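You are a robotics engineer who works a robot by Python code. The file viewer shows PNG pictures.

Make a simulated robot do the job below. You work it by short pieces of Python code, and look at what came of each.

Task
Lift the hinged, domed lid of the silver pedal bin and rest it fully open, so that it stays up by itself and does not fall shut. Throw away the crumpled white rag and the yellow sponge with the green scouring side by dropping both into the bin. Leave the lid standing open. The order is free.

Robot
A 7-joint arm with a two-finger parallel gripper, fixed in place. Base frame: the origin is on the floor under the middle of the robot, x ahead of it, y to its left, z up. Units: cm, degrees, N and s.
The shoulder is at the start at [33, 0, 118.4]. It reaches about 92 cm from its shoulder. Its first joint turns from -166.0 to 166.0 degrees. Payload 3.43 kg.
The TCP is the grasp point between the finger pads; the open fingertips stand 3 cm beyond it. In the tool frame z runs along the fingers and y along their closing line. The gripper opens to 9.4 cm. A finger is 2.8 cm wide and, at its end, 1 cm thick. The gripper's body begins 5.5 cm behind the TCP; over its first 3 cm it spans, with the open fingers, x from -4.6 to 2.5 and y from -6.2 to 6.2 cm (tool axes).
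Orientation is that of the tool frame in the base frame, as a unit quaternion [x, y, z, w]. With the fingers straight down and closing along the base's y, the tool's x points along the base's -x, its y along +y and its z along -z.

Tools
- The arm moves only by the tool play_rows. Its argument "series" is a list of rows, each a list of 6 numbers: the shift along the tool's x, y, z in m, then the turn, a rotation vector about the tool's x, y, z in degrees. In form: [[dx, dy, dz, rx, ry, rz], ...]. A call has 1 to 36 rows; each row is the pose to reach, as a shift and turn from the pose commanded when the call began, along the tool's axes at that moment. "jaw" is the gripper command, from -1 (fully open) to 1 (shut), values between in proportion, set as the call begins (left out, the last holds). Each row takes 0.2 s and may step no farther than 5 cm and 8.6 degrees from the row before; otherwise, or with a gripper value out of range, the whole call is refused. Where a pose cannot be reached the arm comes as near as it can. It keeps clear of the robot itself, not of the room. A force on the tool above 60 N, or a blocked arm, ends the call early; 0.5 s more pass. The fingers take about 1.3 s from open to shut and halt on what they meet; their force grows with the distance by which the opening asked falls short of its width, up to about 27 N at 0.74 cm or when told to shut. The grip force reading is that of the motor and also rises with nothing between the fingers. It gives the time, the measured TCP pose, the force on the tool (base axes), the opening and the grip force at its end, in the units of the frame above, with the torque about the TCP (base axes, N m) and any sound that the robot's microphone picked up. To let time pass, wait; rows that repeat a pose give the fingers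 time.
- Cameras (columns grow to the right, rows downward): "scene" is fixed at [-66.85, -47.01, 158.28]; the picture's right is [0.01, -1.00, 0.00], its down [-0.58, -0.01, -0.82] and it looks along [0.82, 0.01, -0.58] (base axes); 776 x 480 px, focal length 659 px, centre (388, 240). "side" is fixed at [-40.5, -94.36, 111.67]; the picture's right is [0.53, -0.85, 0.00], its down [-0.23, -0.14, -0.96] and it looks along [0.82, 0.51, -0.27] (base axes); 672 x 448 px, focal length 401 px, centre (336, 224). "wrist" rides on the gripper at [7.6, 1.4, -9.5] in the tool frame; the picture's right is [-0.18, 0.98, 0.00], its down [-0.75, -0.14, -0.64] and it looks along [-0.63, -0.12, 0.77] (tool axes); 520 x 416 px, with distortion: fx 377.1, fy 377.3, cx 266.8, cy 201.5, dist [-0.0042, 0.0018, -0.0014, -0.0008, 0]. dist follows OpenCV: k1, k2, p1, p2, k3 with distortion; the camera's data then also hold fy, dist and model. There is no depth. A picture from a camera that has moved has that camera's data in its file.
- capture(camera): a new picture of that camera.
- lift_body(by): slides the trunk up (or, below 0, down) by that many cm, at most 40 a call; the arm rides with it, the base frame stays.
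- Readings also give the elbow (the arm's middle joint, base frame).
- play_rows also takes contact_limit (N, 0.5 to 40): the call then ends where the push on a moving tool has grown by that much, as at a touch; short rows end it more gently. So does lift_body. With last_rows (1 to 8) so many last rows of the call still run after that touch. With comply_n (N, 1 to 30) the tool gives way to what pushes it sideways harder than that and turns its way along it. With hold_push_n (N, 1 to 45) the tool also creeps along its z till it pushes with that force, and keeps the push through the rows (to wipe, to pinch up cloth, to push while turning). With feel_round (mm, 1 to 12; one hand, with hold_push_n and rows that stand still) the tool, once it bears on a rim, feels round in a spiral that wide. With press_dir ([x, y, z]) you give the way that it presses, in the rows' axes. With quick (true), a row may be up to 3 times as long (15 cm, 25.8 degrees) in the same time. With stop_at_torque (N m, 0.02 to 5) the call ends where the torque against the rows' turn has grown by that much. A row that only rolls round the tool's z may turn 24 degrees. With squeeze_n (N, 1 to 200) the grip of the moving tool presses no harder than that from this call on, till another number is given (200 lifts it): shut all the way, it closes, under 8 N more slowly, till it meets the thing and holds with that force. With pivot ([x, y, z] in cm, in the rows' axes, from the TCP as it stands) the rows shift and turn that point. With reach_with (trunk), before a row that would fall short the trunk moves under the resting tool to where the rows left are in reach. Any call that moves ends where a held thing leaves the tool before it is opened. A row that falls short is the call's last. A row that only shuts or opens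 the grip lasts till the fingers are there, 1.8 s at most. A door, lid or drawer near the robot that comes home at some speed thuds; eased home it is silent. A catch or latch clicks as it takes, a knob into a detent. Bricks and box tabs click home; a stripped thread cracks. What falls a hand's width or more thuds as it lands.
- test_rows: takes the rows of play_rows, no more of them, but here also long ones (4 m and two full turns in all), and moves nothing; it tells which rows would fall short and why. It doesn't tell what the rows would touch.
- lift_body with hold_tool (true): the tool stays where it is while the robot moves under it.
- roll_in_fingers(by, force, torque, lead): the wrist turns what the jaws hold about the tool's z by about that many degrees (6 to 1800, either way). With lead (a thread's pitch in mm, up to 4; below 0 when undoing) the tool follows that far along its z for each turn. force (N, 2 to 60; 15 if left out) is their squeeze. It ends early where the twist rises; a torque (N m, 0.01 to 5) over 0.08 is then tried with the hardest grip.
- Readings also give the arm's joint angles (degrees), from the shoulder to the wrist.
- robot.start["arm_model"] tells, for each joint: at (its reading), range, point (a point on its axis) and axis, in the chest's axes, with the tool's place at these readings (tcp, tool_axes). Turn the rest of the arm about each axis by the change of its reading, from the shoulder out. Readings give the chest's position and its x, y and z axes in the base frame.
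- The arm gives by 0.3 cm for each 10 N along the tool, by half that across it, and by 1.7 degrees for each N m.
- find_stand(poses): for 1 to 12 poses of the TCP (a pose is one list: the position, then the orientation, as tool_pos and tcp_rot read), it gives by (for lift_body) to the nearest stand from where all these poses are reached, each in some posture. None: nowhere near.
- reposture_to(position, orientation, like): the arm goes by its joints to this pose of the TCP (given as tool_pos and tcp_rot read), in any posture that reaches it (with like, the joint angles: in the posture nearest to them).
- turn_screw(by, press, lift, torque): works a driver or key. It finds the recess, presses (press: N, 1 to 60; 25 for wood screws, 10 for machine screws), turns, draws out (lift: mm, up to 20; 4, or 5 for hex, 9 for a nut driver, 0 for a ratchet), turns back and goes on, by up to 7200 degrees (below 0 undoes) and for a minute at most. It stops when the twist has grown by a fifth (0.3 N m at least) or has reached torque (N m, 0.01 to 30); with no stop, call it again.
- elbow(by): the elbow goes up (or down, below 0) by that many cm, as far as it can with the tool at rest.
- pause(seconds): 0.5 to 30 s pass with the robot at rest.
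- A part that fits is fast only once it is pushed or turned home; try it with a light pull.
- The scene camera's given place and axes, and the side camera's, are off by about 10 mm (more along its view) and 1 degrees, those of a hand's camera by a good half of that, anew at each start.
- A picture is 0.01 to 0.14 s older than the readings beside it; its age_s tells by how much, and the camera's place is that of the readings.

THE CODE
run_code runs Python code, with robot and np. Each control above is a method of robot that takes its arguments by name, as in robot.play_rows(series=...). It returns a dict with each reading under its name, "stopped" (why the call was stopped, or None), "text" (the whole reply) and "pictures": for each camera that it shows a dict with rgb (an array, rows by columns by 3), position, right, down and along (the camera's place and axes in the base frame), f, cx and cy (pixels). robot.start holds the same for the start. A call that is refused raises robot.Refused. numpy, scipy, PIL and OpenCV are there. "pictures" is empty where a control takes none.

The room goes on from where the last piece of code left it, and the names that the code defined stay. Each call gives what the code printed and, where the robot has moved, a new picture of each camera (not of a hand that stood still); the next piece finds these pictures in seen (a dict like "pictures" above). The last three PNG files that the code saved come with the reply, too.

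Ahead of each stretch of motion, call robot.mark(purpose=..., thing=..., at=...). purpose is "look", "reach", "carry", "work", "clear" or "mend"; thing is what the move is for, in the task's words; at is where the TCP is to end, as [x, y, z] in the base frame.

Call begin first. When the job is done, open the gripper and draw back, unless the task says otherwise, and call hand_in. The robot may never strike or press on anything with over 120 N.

Request:
begin()

```text
The code runs in /workdir/runs/start0.
time: 0.0
tool_pos: [27.37, -38.64, 117.85]
tcp_rot: [-0.001, 1.0, -0.001, 0.0]
wrist_force: [0.7, 0.9, -0.5]
wrist_torque: [0.01, 0.01, -0.02]
gripper_width: 9.38
grasp_force: 0.1
joint angles: [39.9, 106.3, 62.8, 126.2, 60.4, 100.9, 7.0]
elbow: [57.79, -25.15, 130.25]
trunk travel left (down, up): [-37.9, 23.1]
chest position: [32.99, -0.03, 118.35]
chest axes: [[1.0, 0.0, -0.0001], [0.0, 1.0, 0.0001], [0.0001, -0.0001, 1.0]]
at 0 s; pictures: scene, wrist, side
```

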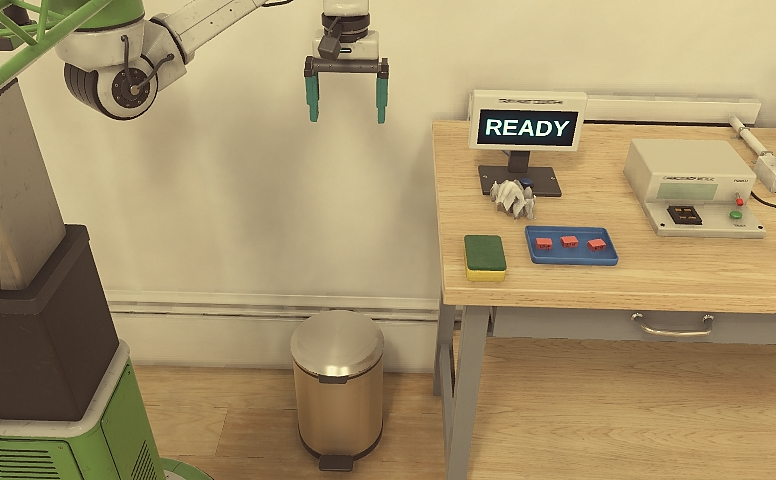

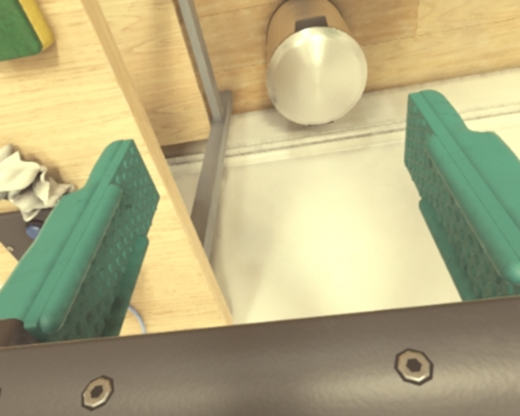

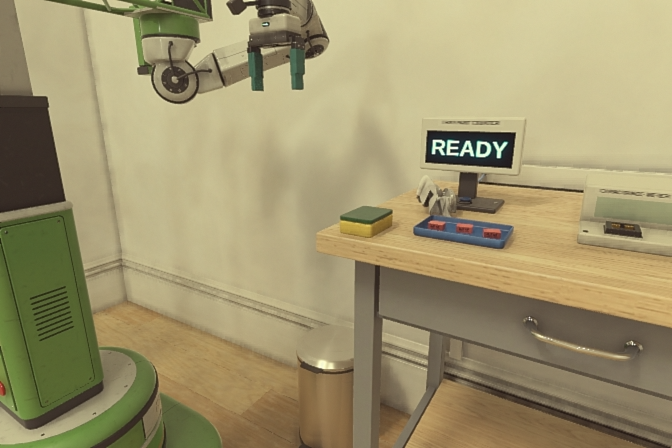

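```python
import numpy as np, cv2
from PIL import Image
s=robot.start
for k,v in s.items():
    if k!='pictures': print(k,v)
for c,p in s['pictures'].items():
    print(c,{k:(v if k!='rgb' else v.shape) for k,v in p.items()})
def crop(p,box,name,k=4):
    im=Image.fromarray(np.asarray(p['rgb']).astype(np.uint8)).crop(box)
    im=im.resize((im.width*k,im.height*k),Image.BICUBIC); im.save(name)
P=s['pictures']
crop(P['scene'],(260,290,420,480),'a.png',5)
crop(P['side'],(270,300,400,448),'b.png',6)
crop(P['wrist'],(230,0,400,150),'c.png',6)
```

```text
stopped None
text time: 0.0
tool_pos: [27.37, -38.64, 117.85]
tcp_rot: [-0.001, 1.0, -0.001, 0.0]
wrist_force: [0.7, 0.9, -0.5]
wrist_torque: [0.01, 0.01, -0.02]
gripper_width: 9.38
grasp_force: 0.1
joint angles: [39.9, 106.3, 62.8, 126.2, 60.4, 100.9, 7.0]
elbow: [57.79, -25.15, 130.25]
trunk travel left (down, up): [-37.9, 23.1]
chest position: [32.99, -0.03, 118.35]
chest axes: [[1.0, 0.0, -0.0001], [0.0, 1.0, 0.0001], [0.0001, -0.0001, 1.0]]
time 0.0
tool_pos [27.37, -38.64, 117.85]
tcp_rot [-0.001, 1.0, -0.001, 0.0]
wrist_force [0.7, 0.9, -0.5]
wrist_torque [0.01, 0.01, -0.02]
gripper_width 9.38
grasp_force 0.1
joint angles [39.9, 106.3, 62.8, 126.2, 60.4, 100.9, 7.0]
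elbow [57.79, -25.15, 130.25]
trunk travel left (down, up) [-37.9, 23.1]
chest position [32.99, -0.03, 118.35]
chest axes [[1.0, 0.0, -0.0001], [0.0, 1.0, 0.0001], [0.0001, -0.0001, 1.0]]
arm_model {'at': [39.89, 106.26, 62.79, 126.25, 60.39, 100.86, 7.02], 'range': [[-164.0, 164.0], [-66.0, 124.0], [-147.0, 147.0], [2.0, 147.0], [-164.0, 164.0], [-115.0, 115.0], [-172.0, 172.0]], 'point': [[-0.02, 0.01, 10.03], [-0.01, 0.01, 0.03], [8.18, -6.84, 3.14], [24.8, -25.08, 12.07], [15.29, -29.54, 15.87], [-5.73, -38.64, 20.08], [-5.73, -38.64, 13.08]], 'axis': [[0.0001, -0.0001, -1.0], [-0.6413, -0.7673, 0.0], [0.7366, -0.6156, 0.2801], [-0.1021, -0.5106, -0.8537], [-0.9747, -0.1201, 0.1883], [0.1223, -0.9925, 0.0002], [0.0001, -0.0002, -1.0]], 'slides': [False, False, False, False, False, False, False], 'tcp': [-5.73, -38.65, -0.42], 'tool_axes': [[-1.0, -0.0001, -0.0001], [-0.0001, 1.0, -0.0002], [0.0001, -0.0002, -1.0]]}
scene {'position': array([-66.85, -47.01, 158.28]), 'right': array([ 0.0123, -0.9999,  0.    ]), 'down': array([-0.577 , -0.0071, -0.8167]), 'along': array([ 0.8166,  0.01  , -0.5771]), 'f': 659.4, 'cx': 388.0, 'cy': 240.0, 'age_s': 0.096, 'rgb': (480, 776, 3)}
wrist {'position': array([ 19.69, -37.13, 127.44]), 'right': array([ 1.858e-01,  9.826e-01, -4.000e-04]), 'down': array([ 0.7532, -0.1422,  0.6422]), 'along': array([ 0.631 , -0.1197, -0.7665]), 'f': 377.1, 'cx': 266.8, 'cy': 201.5, 'fy': 377.3, 'dist': array([-0.0042,  0.0018, -0.0014, -0.0008,  0.    ]), 'model': 'radial', 'age_s': 0.109, 'rgb': (416, 520, 3)}
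side {'position': array([-40.5 , -94.36, 111.67]), 'right': array([ 0.5288, -0.8487,  0.    ]), 'down': array([-0.2275, -0.1418, -0.9634]), 'along': array([ 0.8177,  0.5095, -0.2681]), 'f': 400.8, 'cx': 336.0, 'cy': 224.0, 'age_s': 0.09, 'rgb': (448, 672, 3)}
at 0 s; pictures: a.png, b.png, c.png
```

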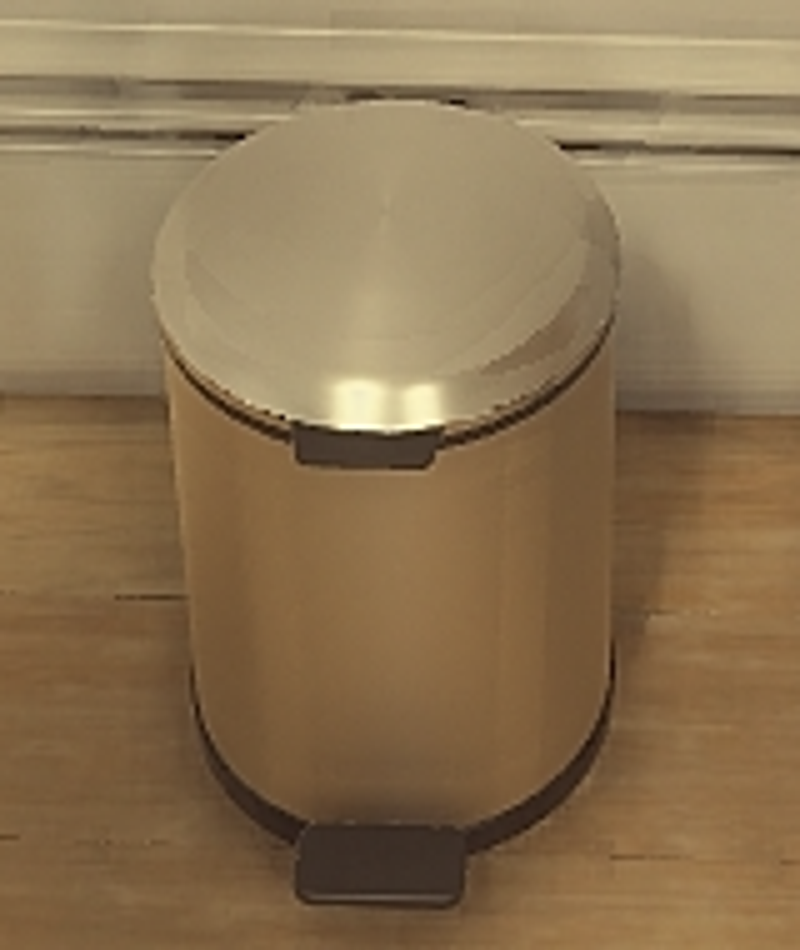

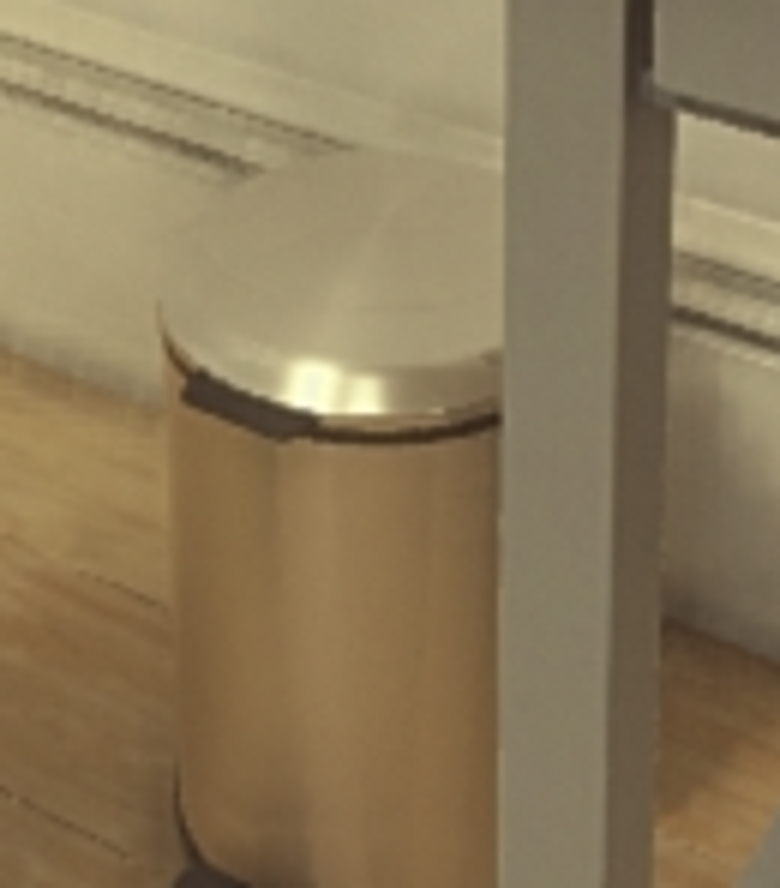

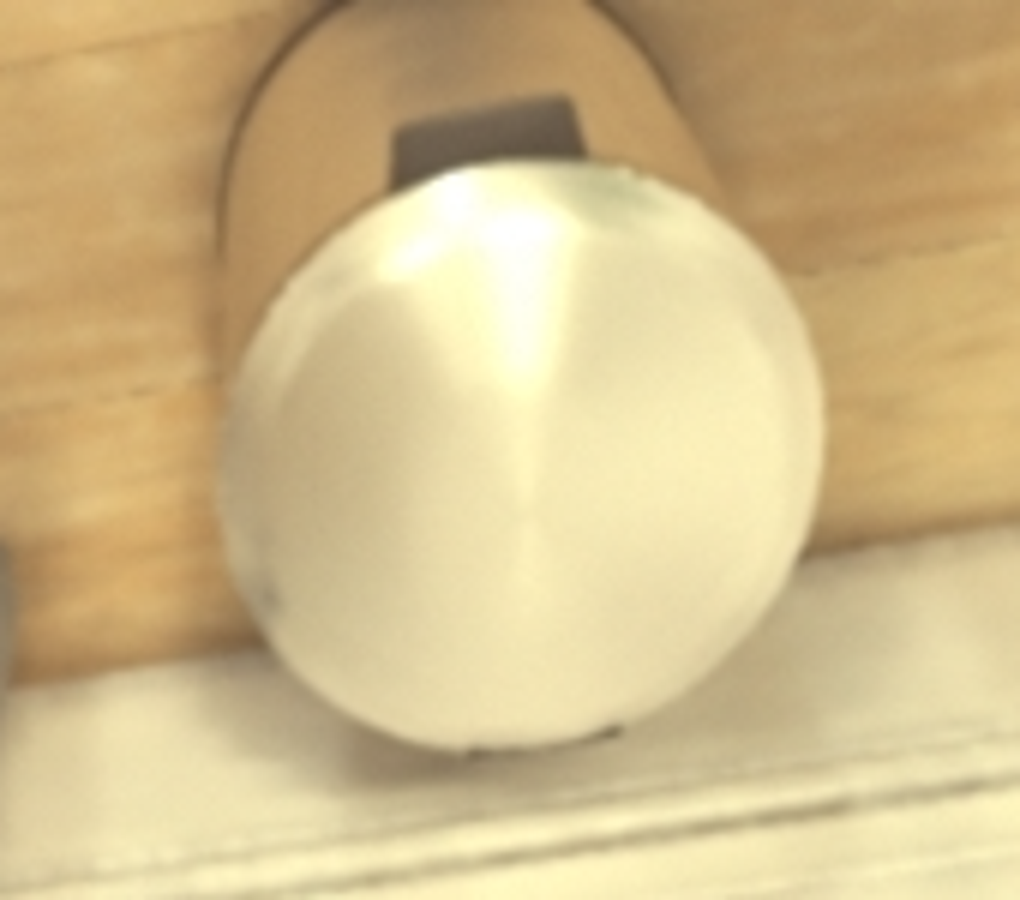

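```python
from scipy.spatial.transform import Rotation as R, Slerp
from scipy.optimize import least_squares
def ray(p,u,v):
    x=(u-p['cx'])/p['f']; y=(v-p['cy'])/p.get('fy',p['f'])
    if 'dist' in p:
        K=np.array([[p['f'],0,p['cx']],[0,p['fy'],p['cy']],[0,0,1]])
        x,y=cv2.undistortPoints(np.array([[[u,v]]],float),K,np.array(p['dist']))[0,0]
    d=np.array(p['right'])*x+np.array(p['down'])*y+np.array(p['along'])
    return np.array(p['position'],float),d/np.linalg.norm(d)
def proj(p,X):
    X=np.atleast_2d(np.array(X,float))-p['position']
    x=X@p['right']/(X@p['along']); y=X@p['down']/(X@p['along'])
    if 'dist' in p:
        k1,k2,p1,p2,k3=p['dist']; r2=x*x+y*y; a=1+k1*r2+k2*r2*r2
        x,y=x*a+2*p1*x*y+p2*(r2+2*x*x), y*a+p1*(r2+2*y*y)+2*p2*x*y
    return np.c_[x*p['f']+p['cx'],y*p.get('fy',p['f'])+p['cy']]
def tri(*obs):
    A=np.zeros((3,3));b=np.zeros(3);rs=[ray(*o) for o in obs]
    for o,d in rs:
        M=np.eye(3)-np.outer(d,d);A+=M;b+=M@o
    X=np.linalg.solve(A,b)
    return X.round(2),[round(float(np.linalg.norm(np.cross(X-o,d))),2) for o,d in rs]
def onz(p,u,v,z):
    o,d=ray(p,u,v);return (o+d*(z-o[2])/d[2]).round(2)
S,W,D=P['scene'],P['wrist'],P['side']
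print('tab+y',tri((S,319,382.6),(W,325,16),(D,300.3,366.3)),tri((S,319,382.6),(W,325,16)))
print('tab-y',tri((S,347,383.6),(W,295.8,21.7),(D,316.7,373)),tri((S,347,383.6),(W,295.8,21.7)))
print('apex',tri((S,337,332),(W,318,86),(D,334,336)))
print('hinge',tri((S,322,310),(W,333,122)),tri((S,353,310.5),(W,308,125.5)))
print('wall floor',onz(S,280,370,0),onz(S,410,373,0),onz(W,380,90,0),onz(W,250,111,0))
print('table corner',tri((S,443,290),(D,317,234)))
print('table back corner',tri((S,433,121),(W,232,318)))
crop(S,(440,160,640,310),'a.png',5)
crop(D,(320,160,520,260),'b.png',5)
crop(W,(0,0,160,280),'c.png',4)
```

```text
tab+y (array([ 44.02, -28.76,  37.01]), [0.18, 0.19, 0.13]) (array([ 43.77, -28.77,  37.53]), [0.12, 0.12])
tab-y (array([ 43.72, -35.35,  37.28]), [0.35, 0.23, 0.18]) (array([ 43.87, -35.4 ,  37.13]), [0.27, 0.27])
apex (array([ 57.85, -32.21,  41.2 ]), [0.19, 0.21, 0.13])
hinge (array([ 69.48, -28.11,  38.35]), [0.85, 0.85]) (array([ 69.52, -35.62,  38.13]), [0.12, 0.12])
wall floor [ 83.44 -10.05   0.  ] [ 82.64 -52.3    0.  ] [81.57 -8.14  0.  ] [ 80.92 -55.04   0.  ]
table corner (array([ 15.77, -55.03,  90.46]), [0.34, 0.34])
table back corner (array([ 77.45, -55.16,  89.89]), [1.28, 1.28])
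at 0 s; pictures: a.png, b.png, c.png
```

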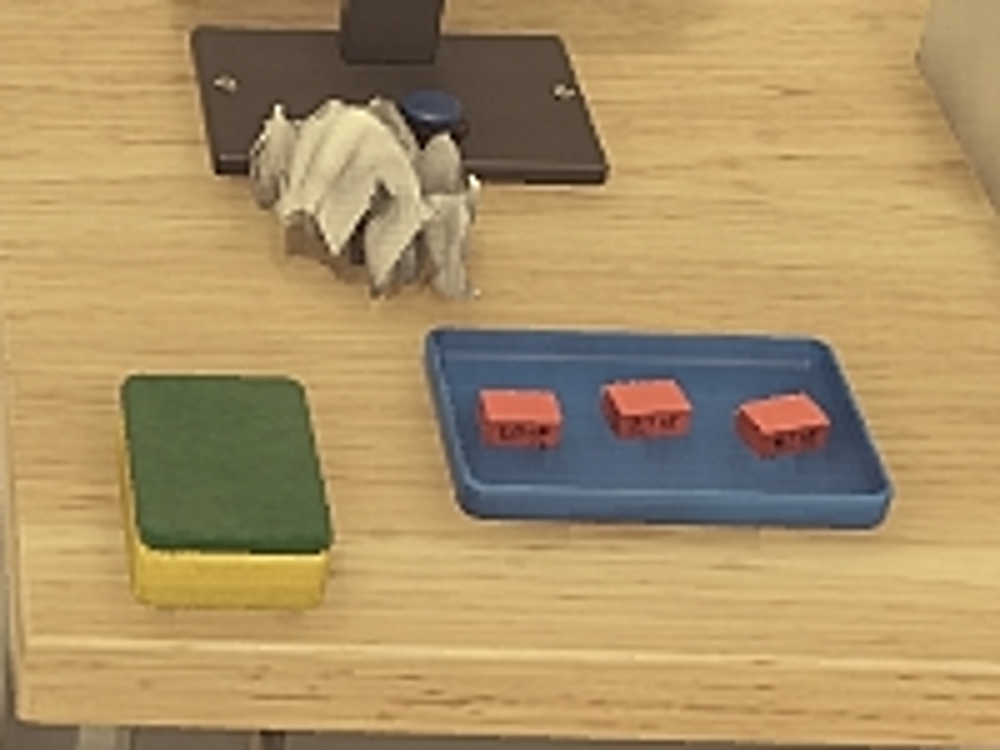

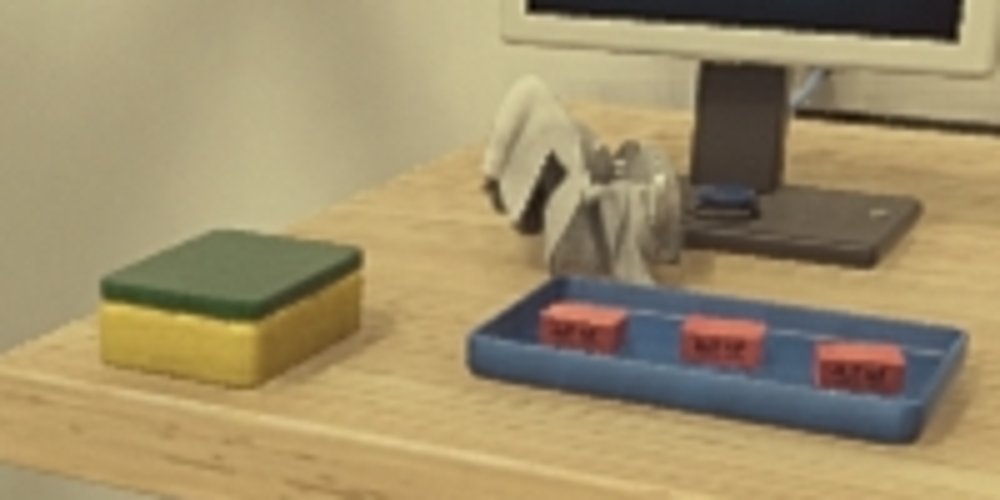

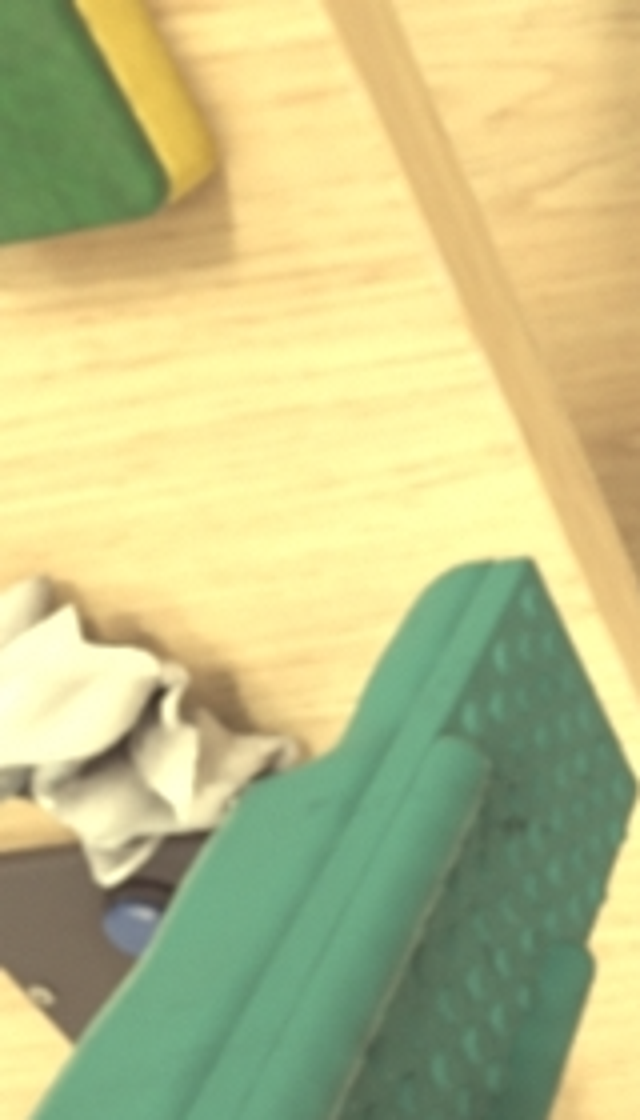

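```python
def sc(u,v): return (S,440+u/5-.4,160+v/5-.4)
def sd(u,v): return (D,320+u/5-.4,160+v/5-.4)
def wr(u,v): return (W,u/4-.4,v/4-.4)
print('sponge top FL',tri(sc(138,541),sd(98,280)))
print('sponge top FR',tri(sc(333,543),sd(252,305)))
print('sponge top BR',tri(sc(300,376),sd(366,247)))
print('sponge top BL',tri(sc(121,374),sd(215,228)),tri(sc(121,374),sd(215,228),wr(162,215)))
print('sponge bot FL',tri(sc(134,606),sd(99,364)),'FR',tri(sc(324,608),sd(252,390)))
print('tray FL',tri(sc(460,490),sd(466,338)),'FR',tri(sc(893,495),sd(918,405)),'BL',tri(sc(426,328),sd(560,277)),'BR',tri(sc(828,340),sd(972,327)))
print('rag notch',tri(sc(381,180),sd(553,150)),'rag top',tri(sc(352,108),sd(530,76)),'tip',tri(sc(335,255),sd(514,222)),'tip2',tri(sc(378,290),sd(553,243)))
print('button',tri(sc(432,104),sd(724,192)),'base FR',tri(sc(607,168),sd(877,252)),'base BR',tri(sc(562,36),sd(921,198)))
print('monitor TL',tri((S,473,92),(D,422,118)),'TR',tri((S,587,95),(D,527,120)),'BL',tri((S,469,148),(D,420,168)))
am=s['arm_model']
def fk(q,chest):
    T=np.eye(4);pts=[]
    for i in range(7):
        p=np.array(am['point'][i]);a=np.array(am['axis'][i]);a=a/np.linalg.norm(a)
        pts.append(T[:3,:3]@p+T[:3,3]+chest)
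        Ri=R.from_rotvec(a*np.radians(q[i]-am['at'][i])).as_matrix()
        Ti=np.eye(4);Ti[:3,:3]=Ri;Ti[:3,3]=p-Ri@p;T=T@Ti
    return T[:3,:3]@np.array(am['tcp'])+T[:3,3]+chest,R.from_matrix(T[:3,:3]@np.array(am['tool_axes']).T),np.array(pts)
def Rlid(phi,side):
    f=np.radians(phi);z=np.array([np.cos(f),0,-np.sin(f)]);x=np.array([0,side,0.]);return R.from_matrix(np.c_[x,np.cross(z,x),z])
Rdown=R.from_quat([0,1,0,0])
for side in (1,-1):
  for phi in (15,25):
    poses=[[36,-32,40,*Rlid(phi,side).as_quat()],[42.5,-32,38,*Rlid(phi,side).as_quat()],[76,-32,64,*Rlid(70,side).as_quat()]]
    print(side,phi,robot.find_stand(poses=[[float(x) for x in p] for p in poses])['text'])
print(robot.find_stand(poses=[[24,-62,93,0,1,0,0],[42,-69,94,0,1,0,0],[42,-69,104,0,1,0,0],[56,-32,45,0,1,0,0]])['text'])
crop(S,(0,0,420,480),'a.png',2)
crop(D,(0,0,400,448),'b.png',2)
```

```text
sponge top FL (array([ 17.08, -58.84,  94.06]), [0.39, 0.39])
sponge top FR (array([ 16.86, -65.01,  94.13]), [0.33, 0.33])
sponge top BR (array([ 25.89, -65.08,  94.31]), [0.31, 0.31])
sponge top BL (array([ 25.75, -58.91,  94.37]), [0.23, 0.23]) (array([ 26.79, -58.69,  93.96]), [0.51, 0.38, 0.28])
sponge bot FL (array([ 17.31, -58.86,  91.05]), [0.25, 0.25]) FR (array([ 17.13, -65.01,  91.16]), [0.25, 0.25])
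tray FL (array([ 22.41, -70.31,  92.32]), [0.5, 0.5]) FR (array([ 22.27, -84.86,  92.38]), [0.59, 0.59]) BL (array([ 31.55, -70.53,  92.61]), [0.41, 0.41]) BR (array([ 31.08, -84.94,  92.73]), [0.66, 0.66])
rag notch (array([ 34.68, -68.9 ,  96.85]), [0.39, 0.39]) rag top (array([ 35.08, -67.64,  99.6 ]), [0.4, 0.4]) tip (array([ 34.47, -67.55,  93.83]), [0.42, 0.42]) tip2 (array([ 33.69, -69.25,  93.12]), [0.72, 0.72])
button (array([ 45.67, -72.87,  93.66]), [0.4, 0.4]) base FR (array([ 43.52, -79.58,  92.21]), [0.54, 0.54]) base BR (array([ 53.  , -79.56,  92.76]), [0.51, 0.51])
monitor TL (array([ 48.76, -61.4 , 110.36]), [0.14, 0.14]) TR (array([ 49.12, -82.81, 109.93]), [0.41, 0.41]) BL (array([ 48.61, -61.54,  99.04]), [0.3, 0.3])
1 15 by: -30.0
1 25 by: -30.0
-1 15 by: -30.0
-1 25 by: -30.0
by: None
at 0 s; pictures: scene, wrist, side, a.png, b.png
```

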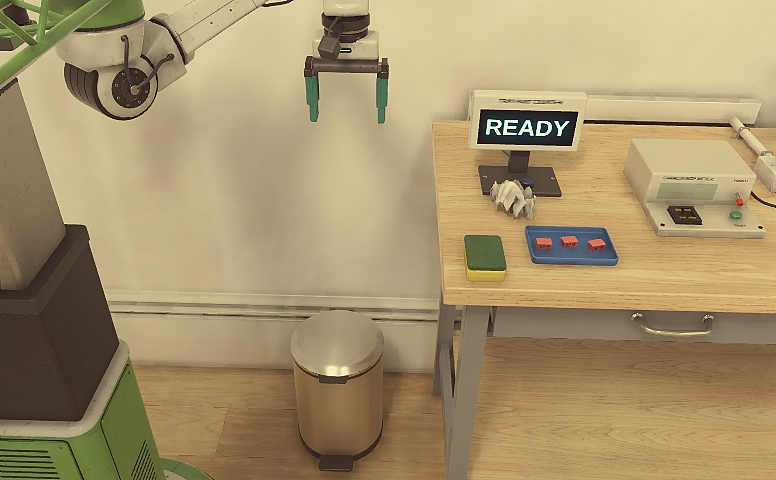

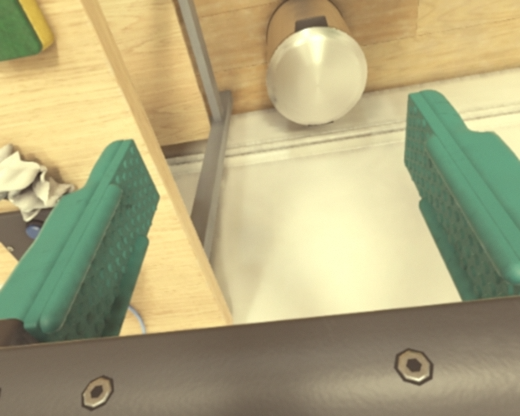

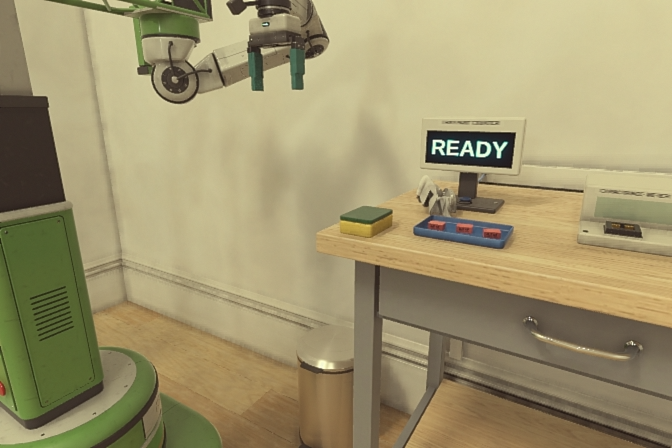

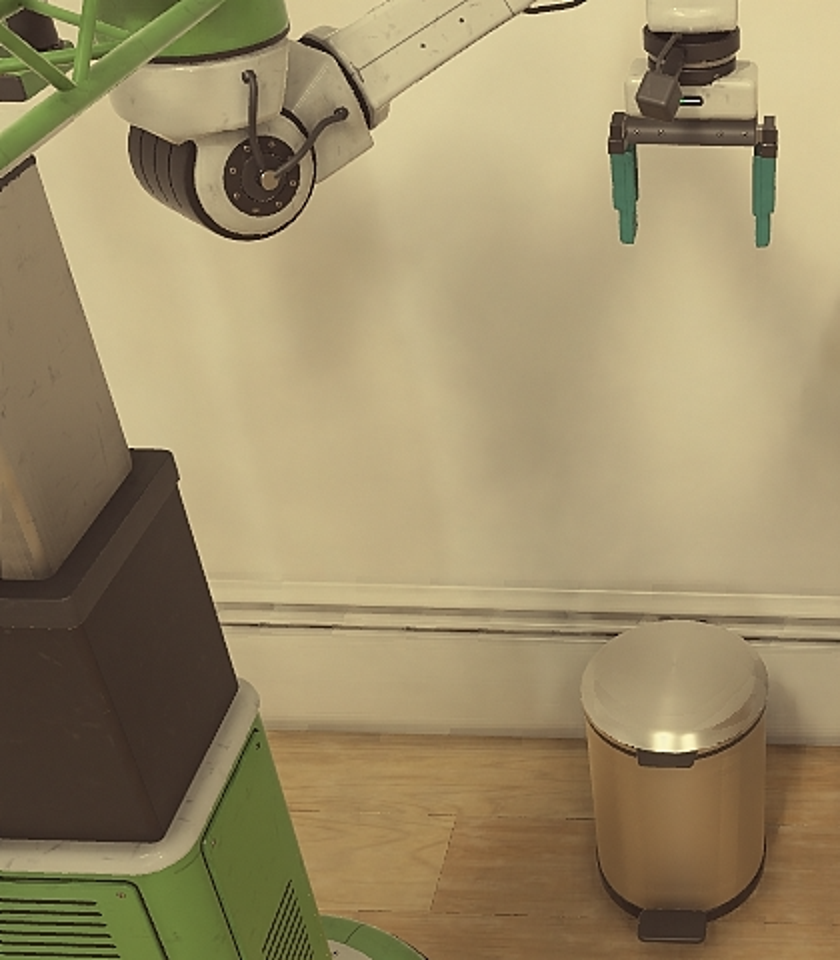

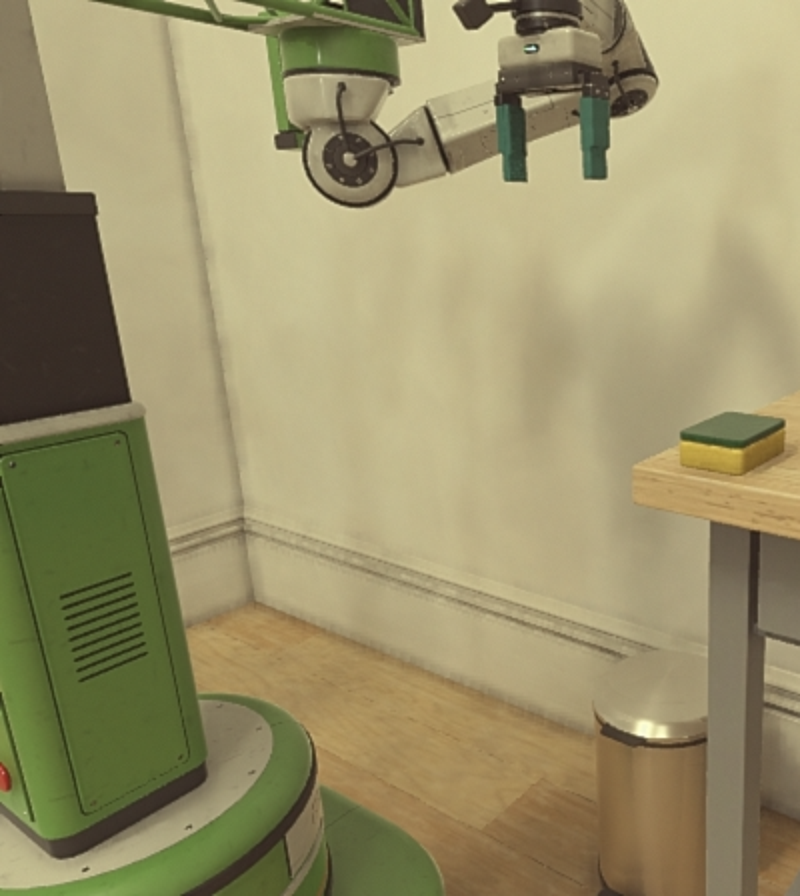

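```python
cur={'p':np.array(s['tool_pos'],float),'R':R.from_quat(s['tcp_rot'])}
def rows_of(poses,base=None):
    b=base or cur
    return [[*map(float,b['R'].inv().apply(np.array(p)-b['p'])/100),*map(float,(b['R'].inv()*r).as_rotvec(degrees=True))] for p,r in poses]
def path(way,step=4.0,dang=7.0,start=None,ease=True):
    # smooth path through the waypoints (pos,rot), eased at both ends
    from scipy.interpolate import PchipInterpolator
    st=start or (cur['p'],cur['R'])
    ps=np.array([st[0]]+[w[0] for w in way],float); rs=R.concatenate([st[1]]+[w[1] for w in way])
    seg=[max(np.linalg.norm(ps[i+1]-ps[i])/step,np.degrees((rs[i].inv()*rs[i+1]).magnitude())/dang,1e-3) for i in range(len(ps)-1)]
    t=np.r_[0,np.cumsum(seg)]; f=PchipInterpolator(t,ps); sl=Slerp(t,rs)
    tt=np.linspace(0,t[-1],800); pp=f(tt); rr=sl(tt)
    c=np.maximum(np.linalg.norm(np.diff(pp,axis=0),axis=1)/step,np.degrees((rr[:-1].inv()*rr[1:]).magnitude())/dang)
    c=np.r_[0,np.cumsum(c)]; L=c[-1]
    n=1
    while True:
        v=np.array([min(1,(i+1)/3,(n-i)/3) if ease else 1 for i in range(n)])
        if v.sum()>=L: break
        n+=1
    u=np.cumsum(v)/v.sum()*L; ts=np.clip(np.interp(u,c,tt),0,t[-1])
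    return [(f(x),sl(x)) for x in ts]
rng=np.array(am['range'])
def ik_follow(q,poses,chest):
    out=[];q=np.array(q,float)
    for p,r in poses:
        q0=q.copy()
        def res(x):
            a,b,_=fk(x,chest); return np.r_[a-p,(b*r.inv()).as_rotvec()*30,(x-q0)*0.01]
        o=least_squares(res,np.clip(q,rng[:,0]+.01,rng[:,1]-.01),bounds=(rng[:,0],rng[:,1]));q=o.x
        out.append((q.copy(),np.linalg.norm(o.fun[:6]),fk(q,chest)[2]))
    return out
low={'p':cur['p']-[0,0,30],'R':cur['R']}
for side in (1,-1):
    way=[([36,-32,40.5],Rlid(22,side))]
    ps=path(way,start=(low['p'],low['R']))
    arc=[(np.array([69.5-27*np.cos(np.radians(a)),-32,37.5+27*np.sin(np.radians(a))]),Rlid(22+a*.5,side)) for a in range(0,111,10)]
    o=ik_follow(s['joint angles'],ps+arc,np.array([33,0,88.35]))
    for (q,e,pts),(p,r) in list(zip(o,ps+arc))[::3]: print(np.round(p),q.round(),round(e,2),pts[3].round(),pts[5].round())
    print(len(ps),robot.test_rows(series=rows_of(ps+arc,low))['text'])
```

```text
[ 28. -39.  87.] [ 40. 106.  64. 127.  61. 101.   8.] 0.0 [ 58. -25. 100.] [ 27. -39. 107.]
[ 29. -37.  79.] [ 43. 101.  75. 130.  65. 106.  18.] 0.0 [ 57. -28.  96.] [ 25. -40.  99.]
[ 31. -36.  70.] [ 48.  95.  90. 130.  73. 111.  29.] 0.0 [ 55. -30.  92.] [ 22. -41.  88.]
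[ 32. -35.  61.] [ 54.  89. 107. 128.  84. 115.  40.] 0.0 [ 52. -32.  86.] [ 20. -40.  77.]
[ 34. -34.  52.] [ 62.  83. 124. 122.  94. 115.  52.] 0.0 [ 47. -34.  82.] [ 18. -37.  65.]
[ 35. -32.  43.] [ 71.  75. 139. 110. 104. 114.  65.] 0.0 [ 42. -34.  76.] [ 17. -34.  52.]
[ 42. -32.  38.] [ 62.  66. 147. 102. 121. 115.  76.] 0.01 [ 47. -30.  71.] [ 23. -32.  45.]
[ 46. -32.  51.] [ 45.  86. 139. 132. 121. 111.  80.] 0.0 [ 57. -28.  83.] [ 30. -32.  63.]
[ 56. -32.  61.] [ 19. 105. 128. 142. 122.  92. 104.] 0.01 [ 66. -15.  96.] [ 43. -32.  77.]
[ 70. -32.  64.] [ -1. 111. 118. 129. 110.  70. 138.] 0.01 [ 68.  -3. 100.] [ 61. -32.  83.]
18 every row is in reach
[ 28. -39.  87.] [ 39. 106.  64. 128.  62. 100.   5.] 0.0 [ 58. -25. 100.] [ 27. -38. 107.]
[ 29. -37.  79.] [ 39. 106.  77. 141.  79.  97. -16.] 0.0 [ 58. -25.  99.] [ 25. -34.  99.]
[ 31. -36.  70.] [ 46.  98.  96. 147.  99. 106. -42.] 0.5 [ 56. -29.  93.] [ 22. -32.  88.]
[ 32. -35.  61.] [ 53.  91. 117. 145. 113. 115. -67.] 0.0 [ 53. -32.  87.] [ 20. -30.  77.]
[ 34. -34.  52.] [ 64.  85. 134. 132. 114. 115. -90.] 0.0 [ 47. -34.  83.] [ 18. -30.  65.]
[ 35. -32.  43.] [  71.   74.  141.  113.  110.  115. -107.] 0.0 [ 42. -34.  76.] [ 17. -31.  52.]
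[ 42. -32.  38.] [  62.   66.  147.  102.  121.  115. -104.] 0.01 [ 47. -30.  71.] [ 23. -32.  45.]
[ 46. -32.  51.] [  45.   86.  139.  132.  121.  111. -100.] 0.0 [ 57. -28.  83.] [ 30. -32.  63.]
[ 56. -32.  61.] [ 19. 105. 128. 142. 122.  92. -76.] 0.01 [ 66. -15.  96.] [ 43. -32.  77.]
[ 70. -32.  64.] [ -1. 111. 118. 129. 110.  70. -42.] 0.01 [ 68.  -3. 100.] [ 61. -32.  83.]
18 would fall short: row 7, 8, 9 (row 7: joint 4, 6 at its end (1 is at the shoulder); short by 2.2 cm and 4.0 degrees; another posture of the arm reaches the last pose; with reach_with the robot looks for a place from which the rows are in reach)
at 0 s; pictures: scene, wrist, side
```

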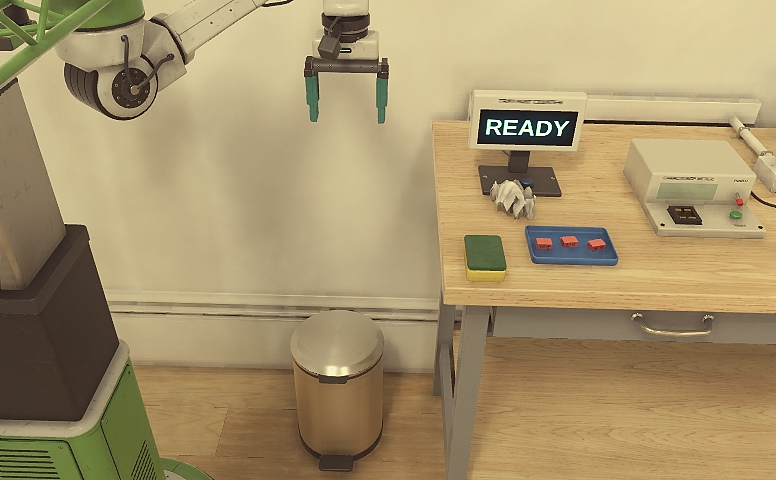

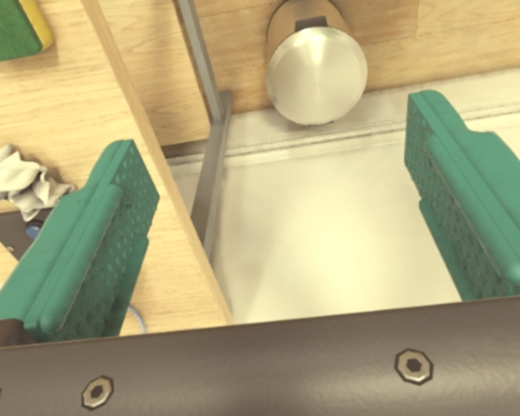

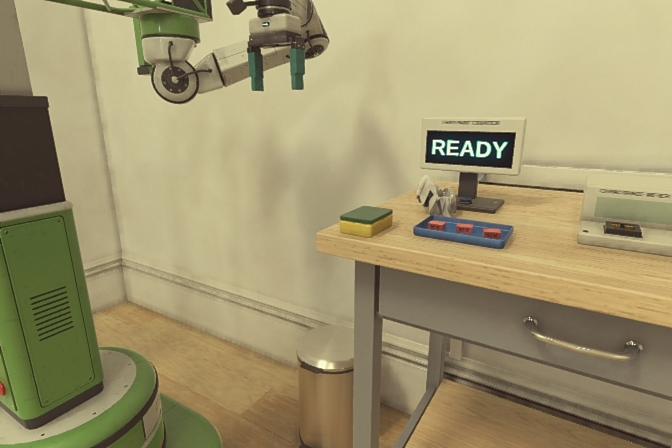

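```python
for by in (-22,-26,-30,-35):
  for ph in (25,30):
    lo={'p':cur['p']+[0,0,by],'R':cur['R']}
    ps=path([([36.5,-32,42],Rlid(ph,1))],start=(lo['p'],lo['R']))
    arc=[(np.array([69.5-26.5*np.cos(np.radians(a+4)),-32,37.5+26.5*np.sin(np.radians(a+4))]),Rlid(ph+a*.48,1)) for a in range(0,111,10)]
    o=ik_follow(s['joint angles'],ps+arc,np.array([33,0,118.35+by]))
    Q=np.array([x[0] for x in o])
    print(by,ph,Q.max(0).round(),round(max(x[1] for x in o),2),robot.test_rows(series=rows_of(ps+arc,lo))['text'][:120])
for pp in ([21.5,-62,94],[38,-69,95],[38,-69,106],[56,-32,45],[56,-32,50]):
    print(pp,robot.find_stand(poses=[pp+[0,1,0,0]])['text'])
```

```text
-22 25 [ 75. 105. 147. 134. 133. 111. 163.] 0.02 every row is in reach
-22 30 [ 73. 105. 147. 134. 133. 109. 170.] 0.02 every row is in reach
-26 25 [ 73. 108. 147. 138. 128. 113. 165.] 0.01 every row is in reach
-26 30 [ 70. 108. 147. 139. 128. 111. 171.] 0.01 every row is in reach
-30 25 [ 71. 113. 147. 142. 123. 115. 167.] 0.01 every row is in reach
-30 30 [ 68. 113. 147. 142. 123. 114. 172.] 0.22 every row is in reach
-35 25 [ 70. 120. 147. 146. 115. 115. 169.] 0.01 every row is in reach
-35 30 [ 66. 120. 147. 146. 116. 115. 172.] 0.72 would fall short: row 29 (row 29: joint 7 at its end (1 is at the shoulder); short by 0.7 cm and 1.0 degrees; another po
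[21.5, -62, 94] by: 0.0
[38, -69, 95] by: None
[38, -69, 106] by: None
[56, -32, 45] by: -20.0
[56, -32, 50] by: -10.0
at 0 s; pictures: scene, wrist, side
```

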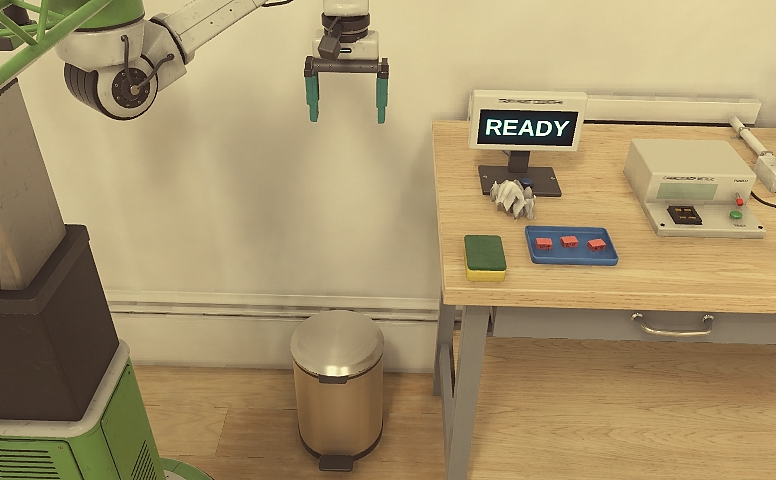

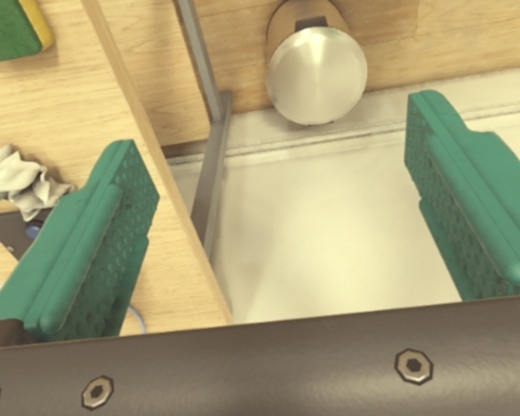

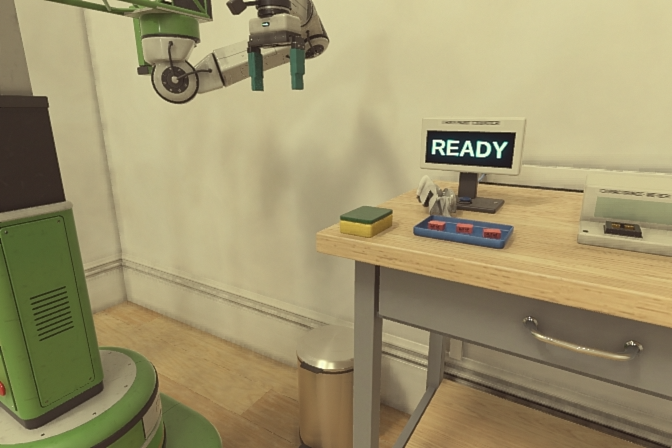

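```python
def show(r):
    print({k:r.get(k) for k in ('stopped','time','tool_pos','tcp_rot','wrist_force','wrist_torque','gripper_width','grasp_force','joint angles','elbow','chest position')})
    extra=[l for l in r['text'].splitlines() if not l.split(':')[0] in ('time','tool_pos','tcp_rot','wrist_force','wrist_torque','gripper_width','grasp_force','joint angles','elbow','chest position','chest axes','trunk travel left (down, up)')]
    if extra: print(extra)
def sync(r,goal=None):
    p=np.array(r['tool_pos'],float);q=R.from_quat(r['tcp_rot'])
    if goal is not None: print('err',(p-goal[0]).round(2),(q*goal[1].inv()).as_rotvec(degrees=True).round(2))
    cur['p'],cur['R']=p,q
    global last; last=r
def play(ps,test=True,**kw):
    rows=rows_of(ps)
    if test:
        t=robot.test_rows(series=rows)['text']
        if 'every row is in reach' not in t:
            print('NOT MOVED:',t); return None
    r=robot.play_rows(series=rows,**kw); show(r); sync(r,ps[-1]); return r
def jaw_of(w): return float(np.clip(1-2*w/9.4,-1,1))
pre=np.array([34.5,-32,42.3])
robot.mark(purpose='reach',thing='lid of the silver pedal bin',at=pre.tolist())
r=robot.lift_body(by=-23); show(r); sync(r)
P1={c:robot.capture(camera=c)['pictures'][c] for c in ('wrist','scene','side')}; pose1=(cur['p'],cur['R'])
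r=play(path([(pre,Rlid(25,1))]),jaw=jaw_of(4.5))
```

```text
{'stopped': None, 'time': 3.4, 'tool_pos': [27.18, -38.63, 94.99], 'tcp_rot': [-0.001, 1.0, -0.001, 0.0], 'wrist_force': [-0.4, -0.4, 0.3], 'wrist_torque': [0.04, -0.01, -0.02], 'gripper_width': 9.38, 'grasp_force': 0.1, 'joint angles': [39.9, 106.3, 62.8, 126.2, 60.4, 100.9, 7.1], 'elbow': [57.69, -25.17, 107.63], 'chest position': [32.94, 0.04, 95.43]}
{'stopped': None, 'time': 7.3, 'tool_pos': [34.65, -31.95, 42.1], 'tcp_rot': [0.597, 0.595, 0.382, 0.379], 'wrist_force': [0.2, 0.2, -0.3], 'wrist_torque': [0.01, 0.0, -0.04], 'gripper_width': 4.53, 'grasp_force': 0.0, 'joint angles': [79.9, 67.4, 146.7, 96.3, 107.0, 104.5, 71.1], 'elbow': [36.92, -33.05, 78.33], 'chest position': [32.94, 0.04, 95.44]}
["joints allow a turn about the tool's z of: [100.0, -240.0]"]
err [ 0.15  0.05 -0.2 ] [ 0.29 -0.11 -0.01]
at 7 s; pictures: scene, wrist, side
```

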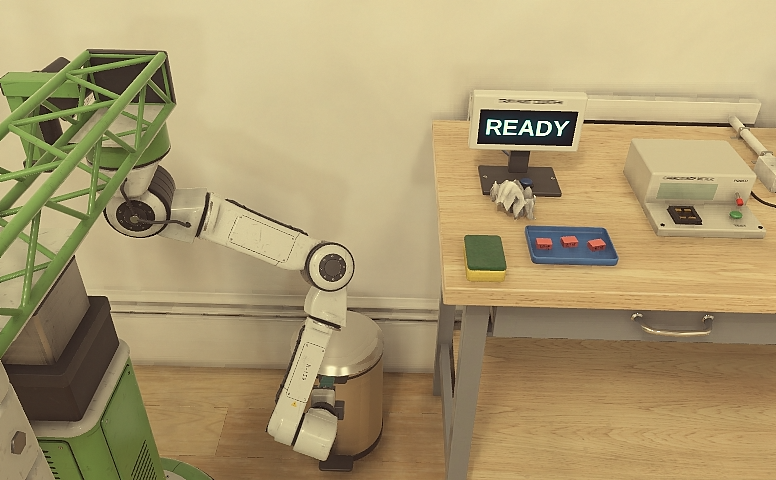

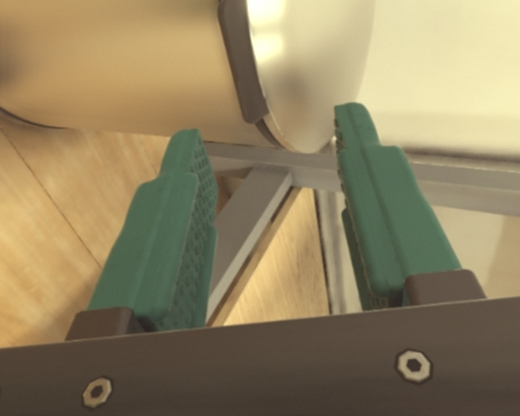

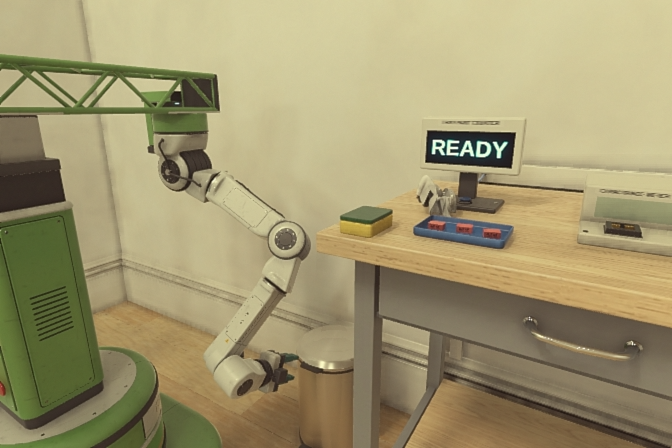

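```python
P2=dict(seen); pose2=(cur['p'],cur['R'])
W1,W2=P1['wrist'],P2['wrist']
print(proj(W2,[[43.9,-28.8,37.2],[43.8,-35.4,37.2]]))
print(proj(W1,[[43.9,-28.8,37.2],[43.8,-35.4,37.2],[69.5,-32,38]]))
for w,pp,cam in ((4.53,pose2,W2),(9.38,pose1,W1)):
    print(proj(cam,pp[0]+pp[1].apply([[1.4,-w/2,3],[-1.4,-w/2,3],[1.4,w/2,3],[-1.4,w/2,3]])).round(1))
crop(W2,(150,0,400,220),'a.png',4)
crop(W1,(230,0,450,220),'b.png',5)
crop(P2['side'],(250,310,370,410),'c.png',8)
```

```text
[[244.31977228  20.38431827]
 [268.60831165 137.3784886 ]]
[[339.16972504  52.10802484]
 [301.51686953  58.55774514]
 [332.34208295 174.88142078]]
[[201.  133.1]
 [220.7 191. ]
 [322.3 112.6]
 [328.6 174.8]]
[[132.5 135.1]
 [160.  192.9]
 [389.6  90.1]
 [388.2 157.7]]
at 7 s; pictures: a.png, b.png, c.png
```

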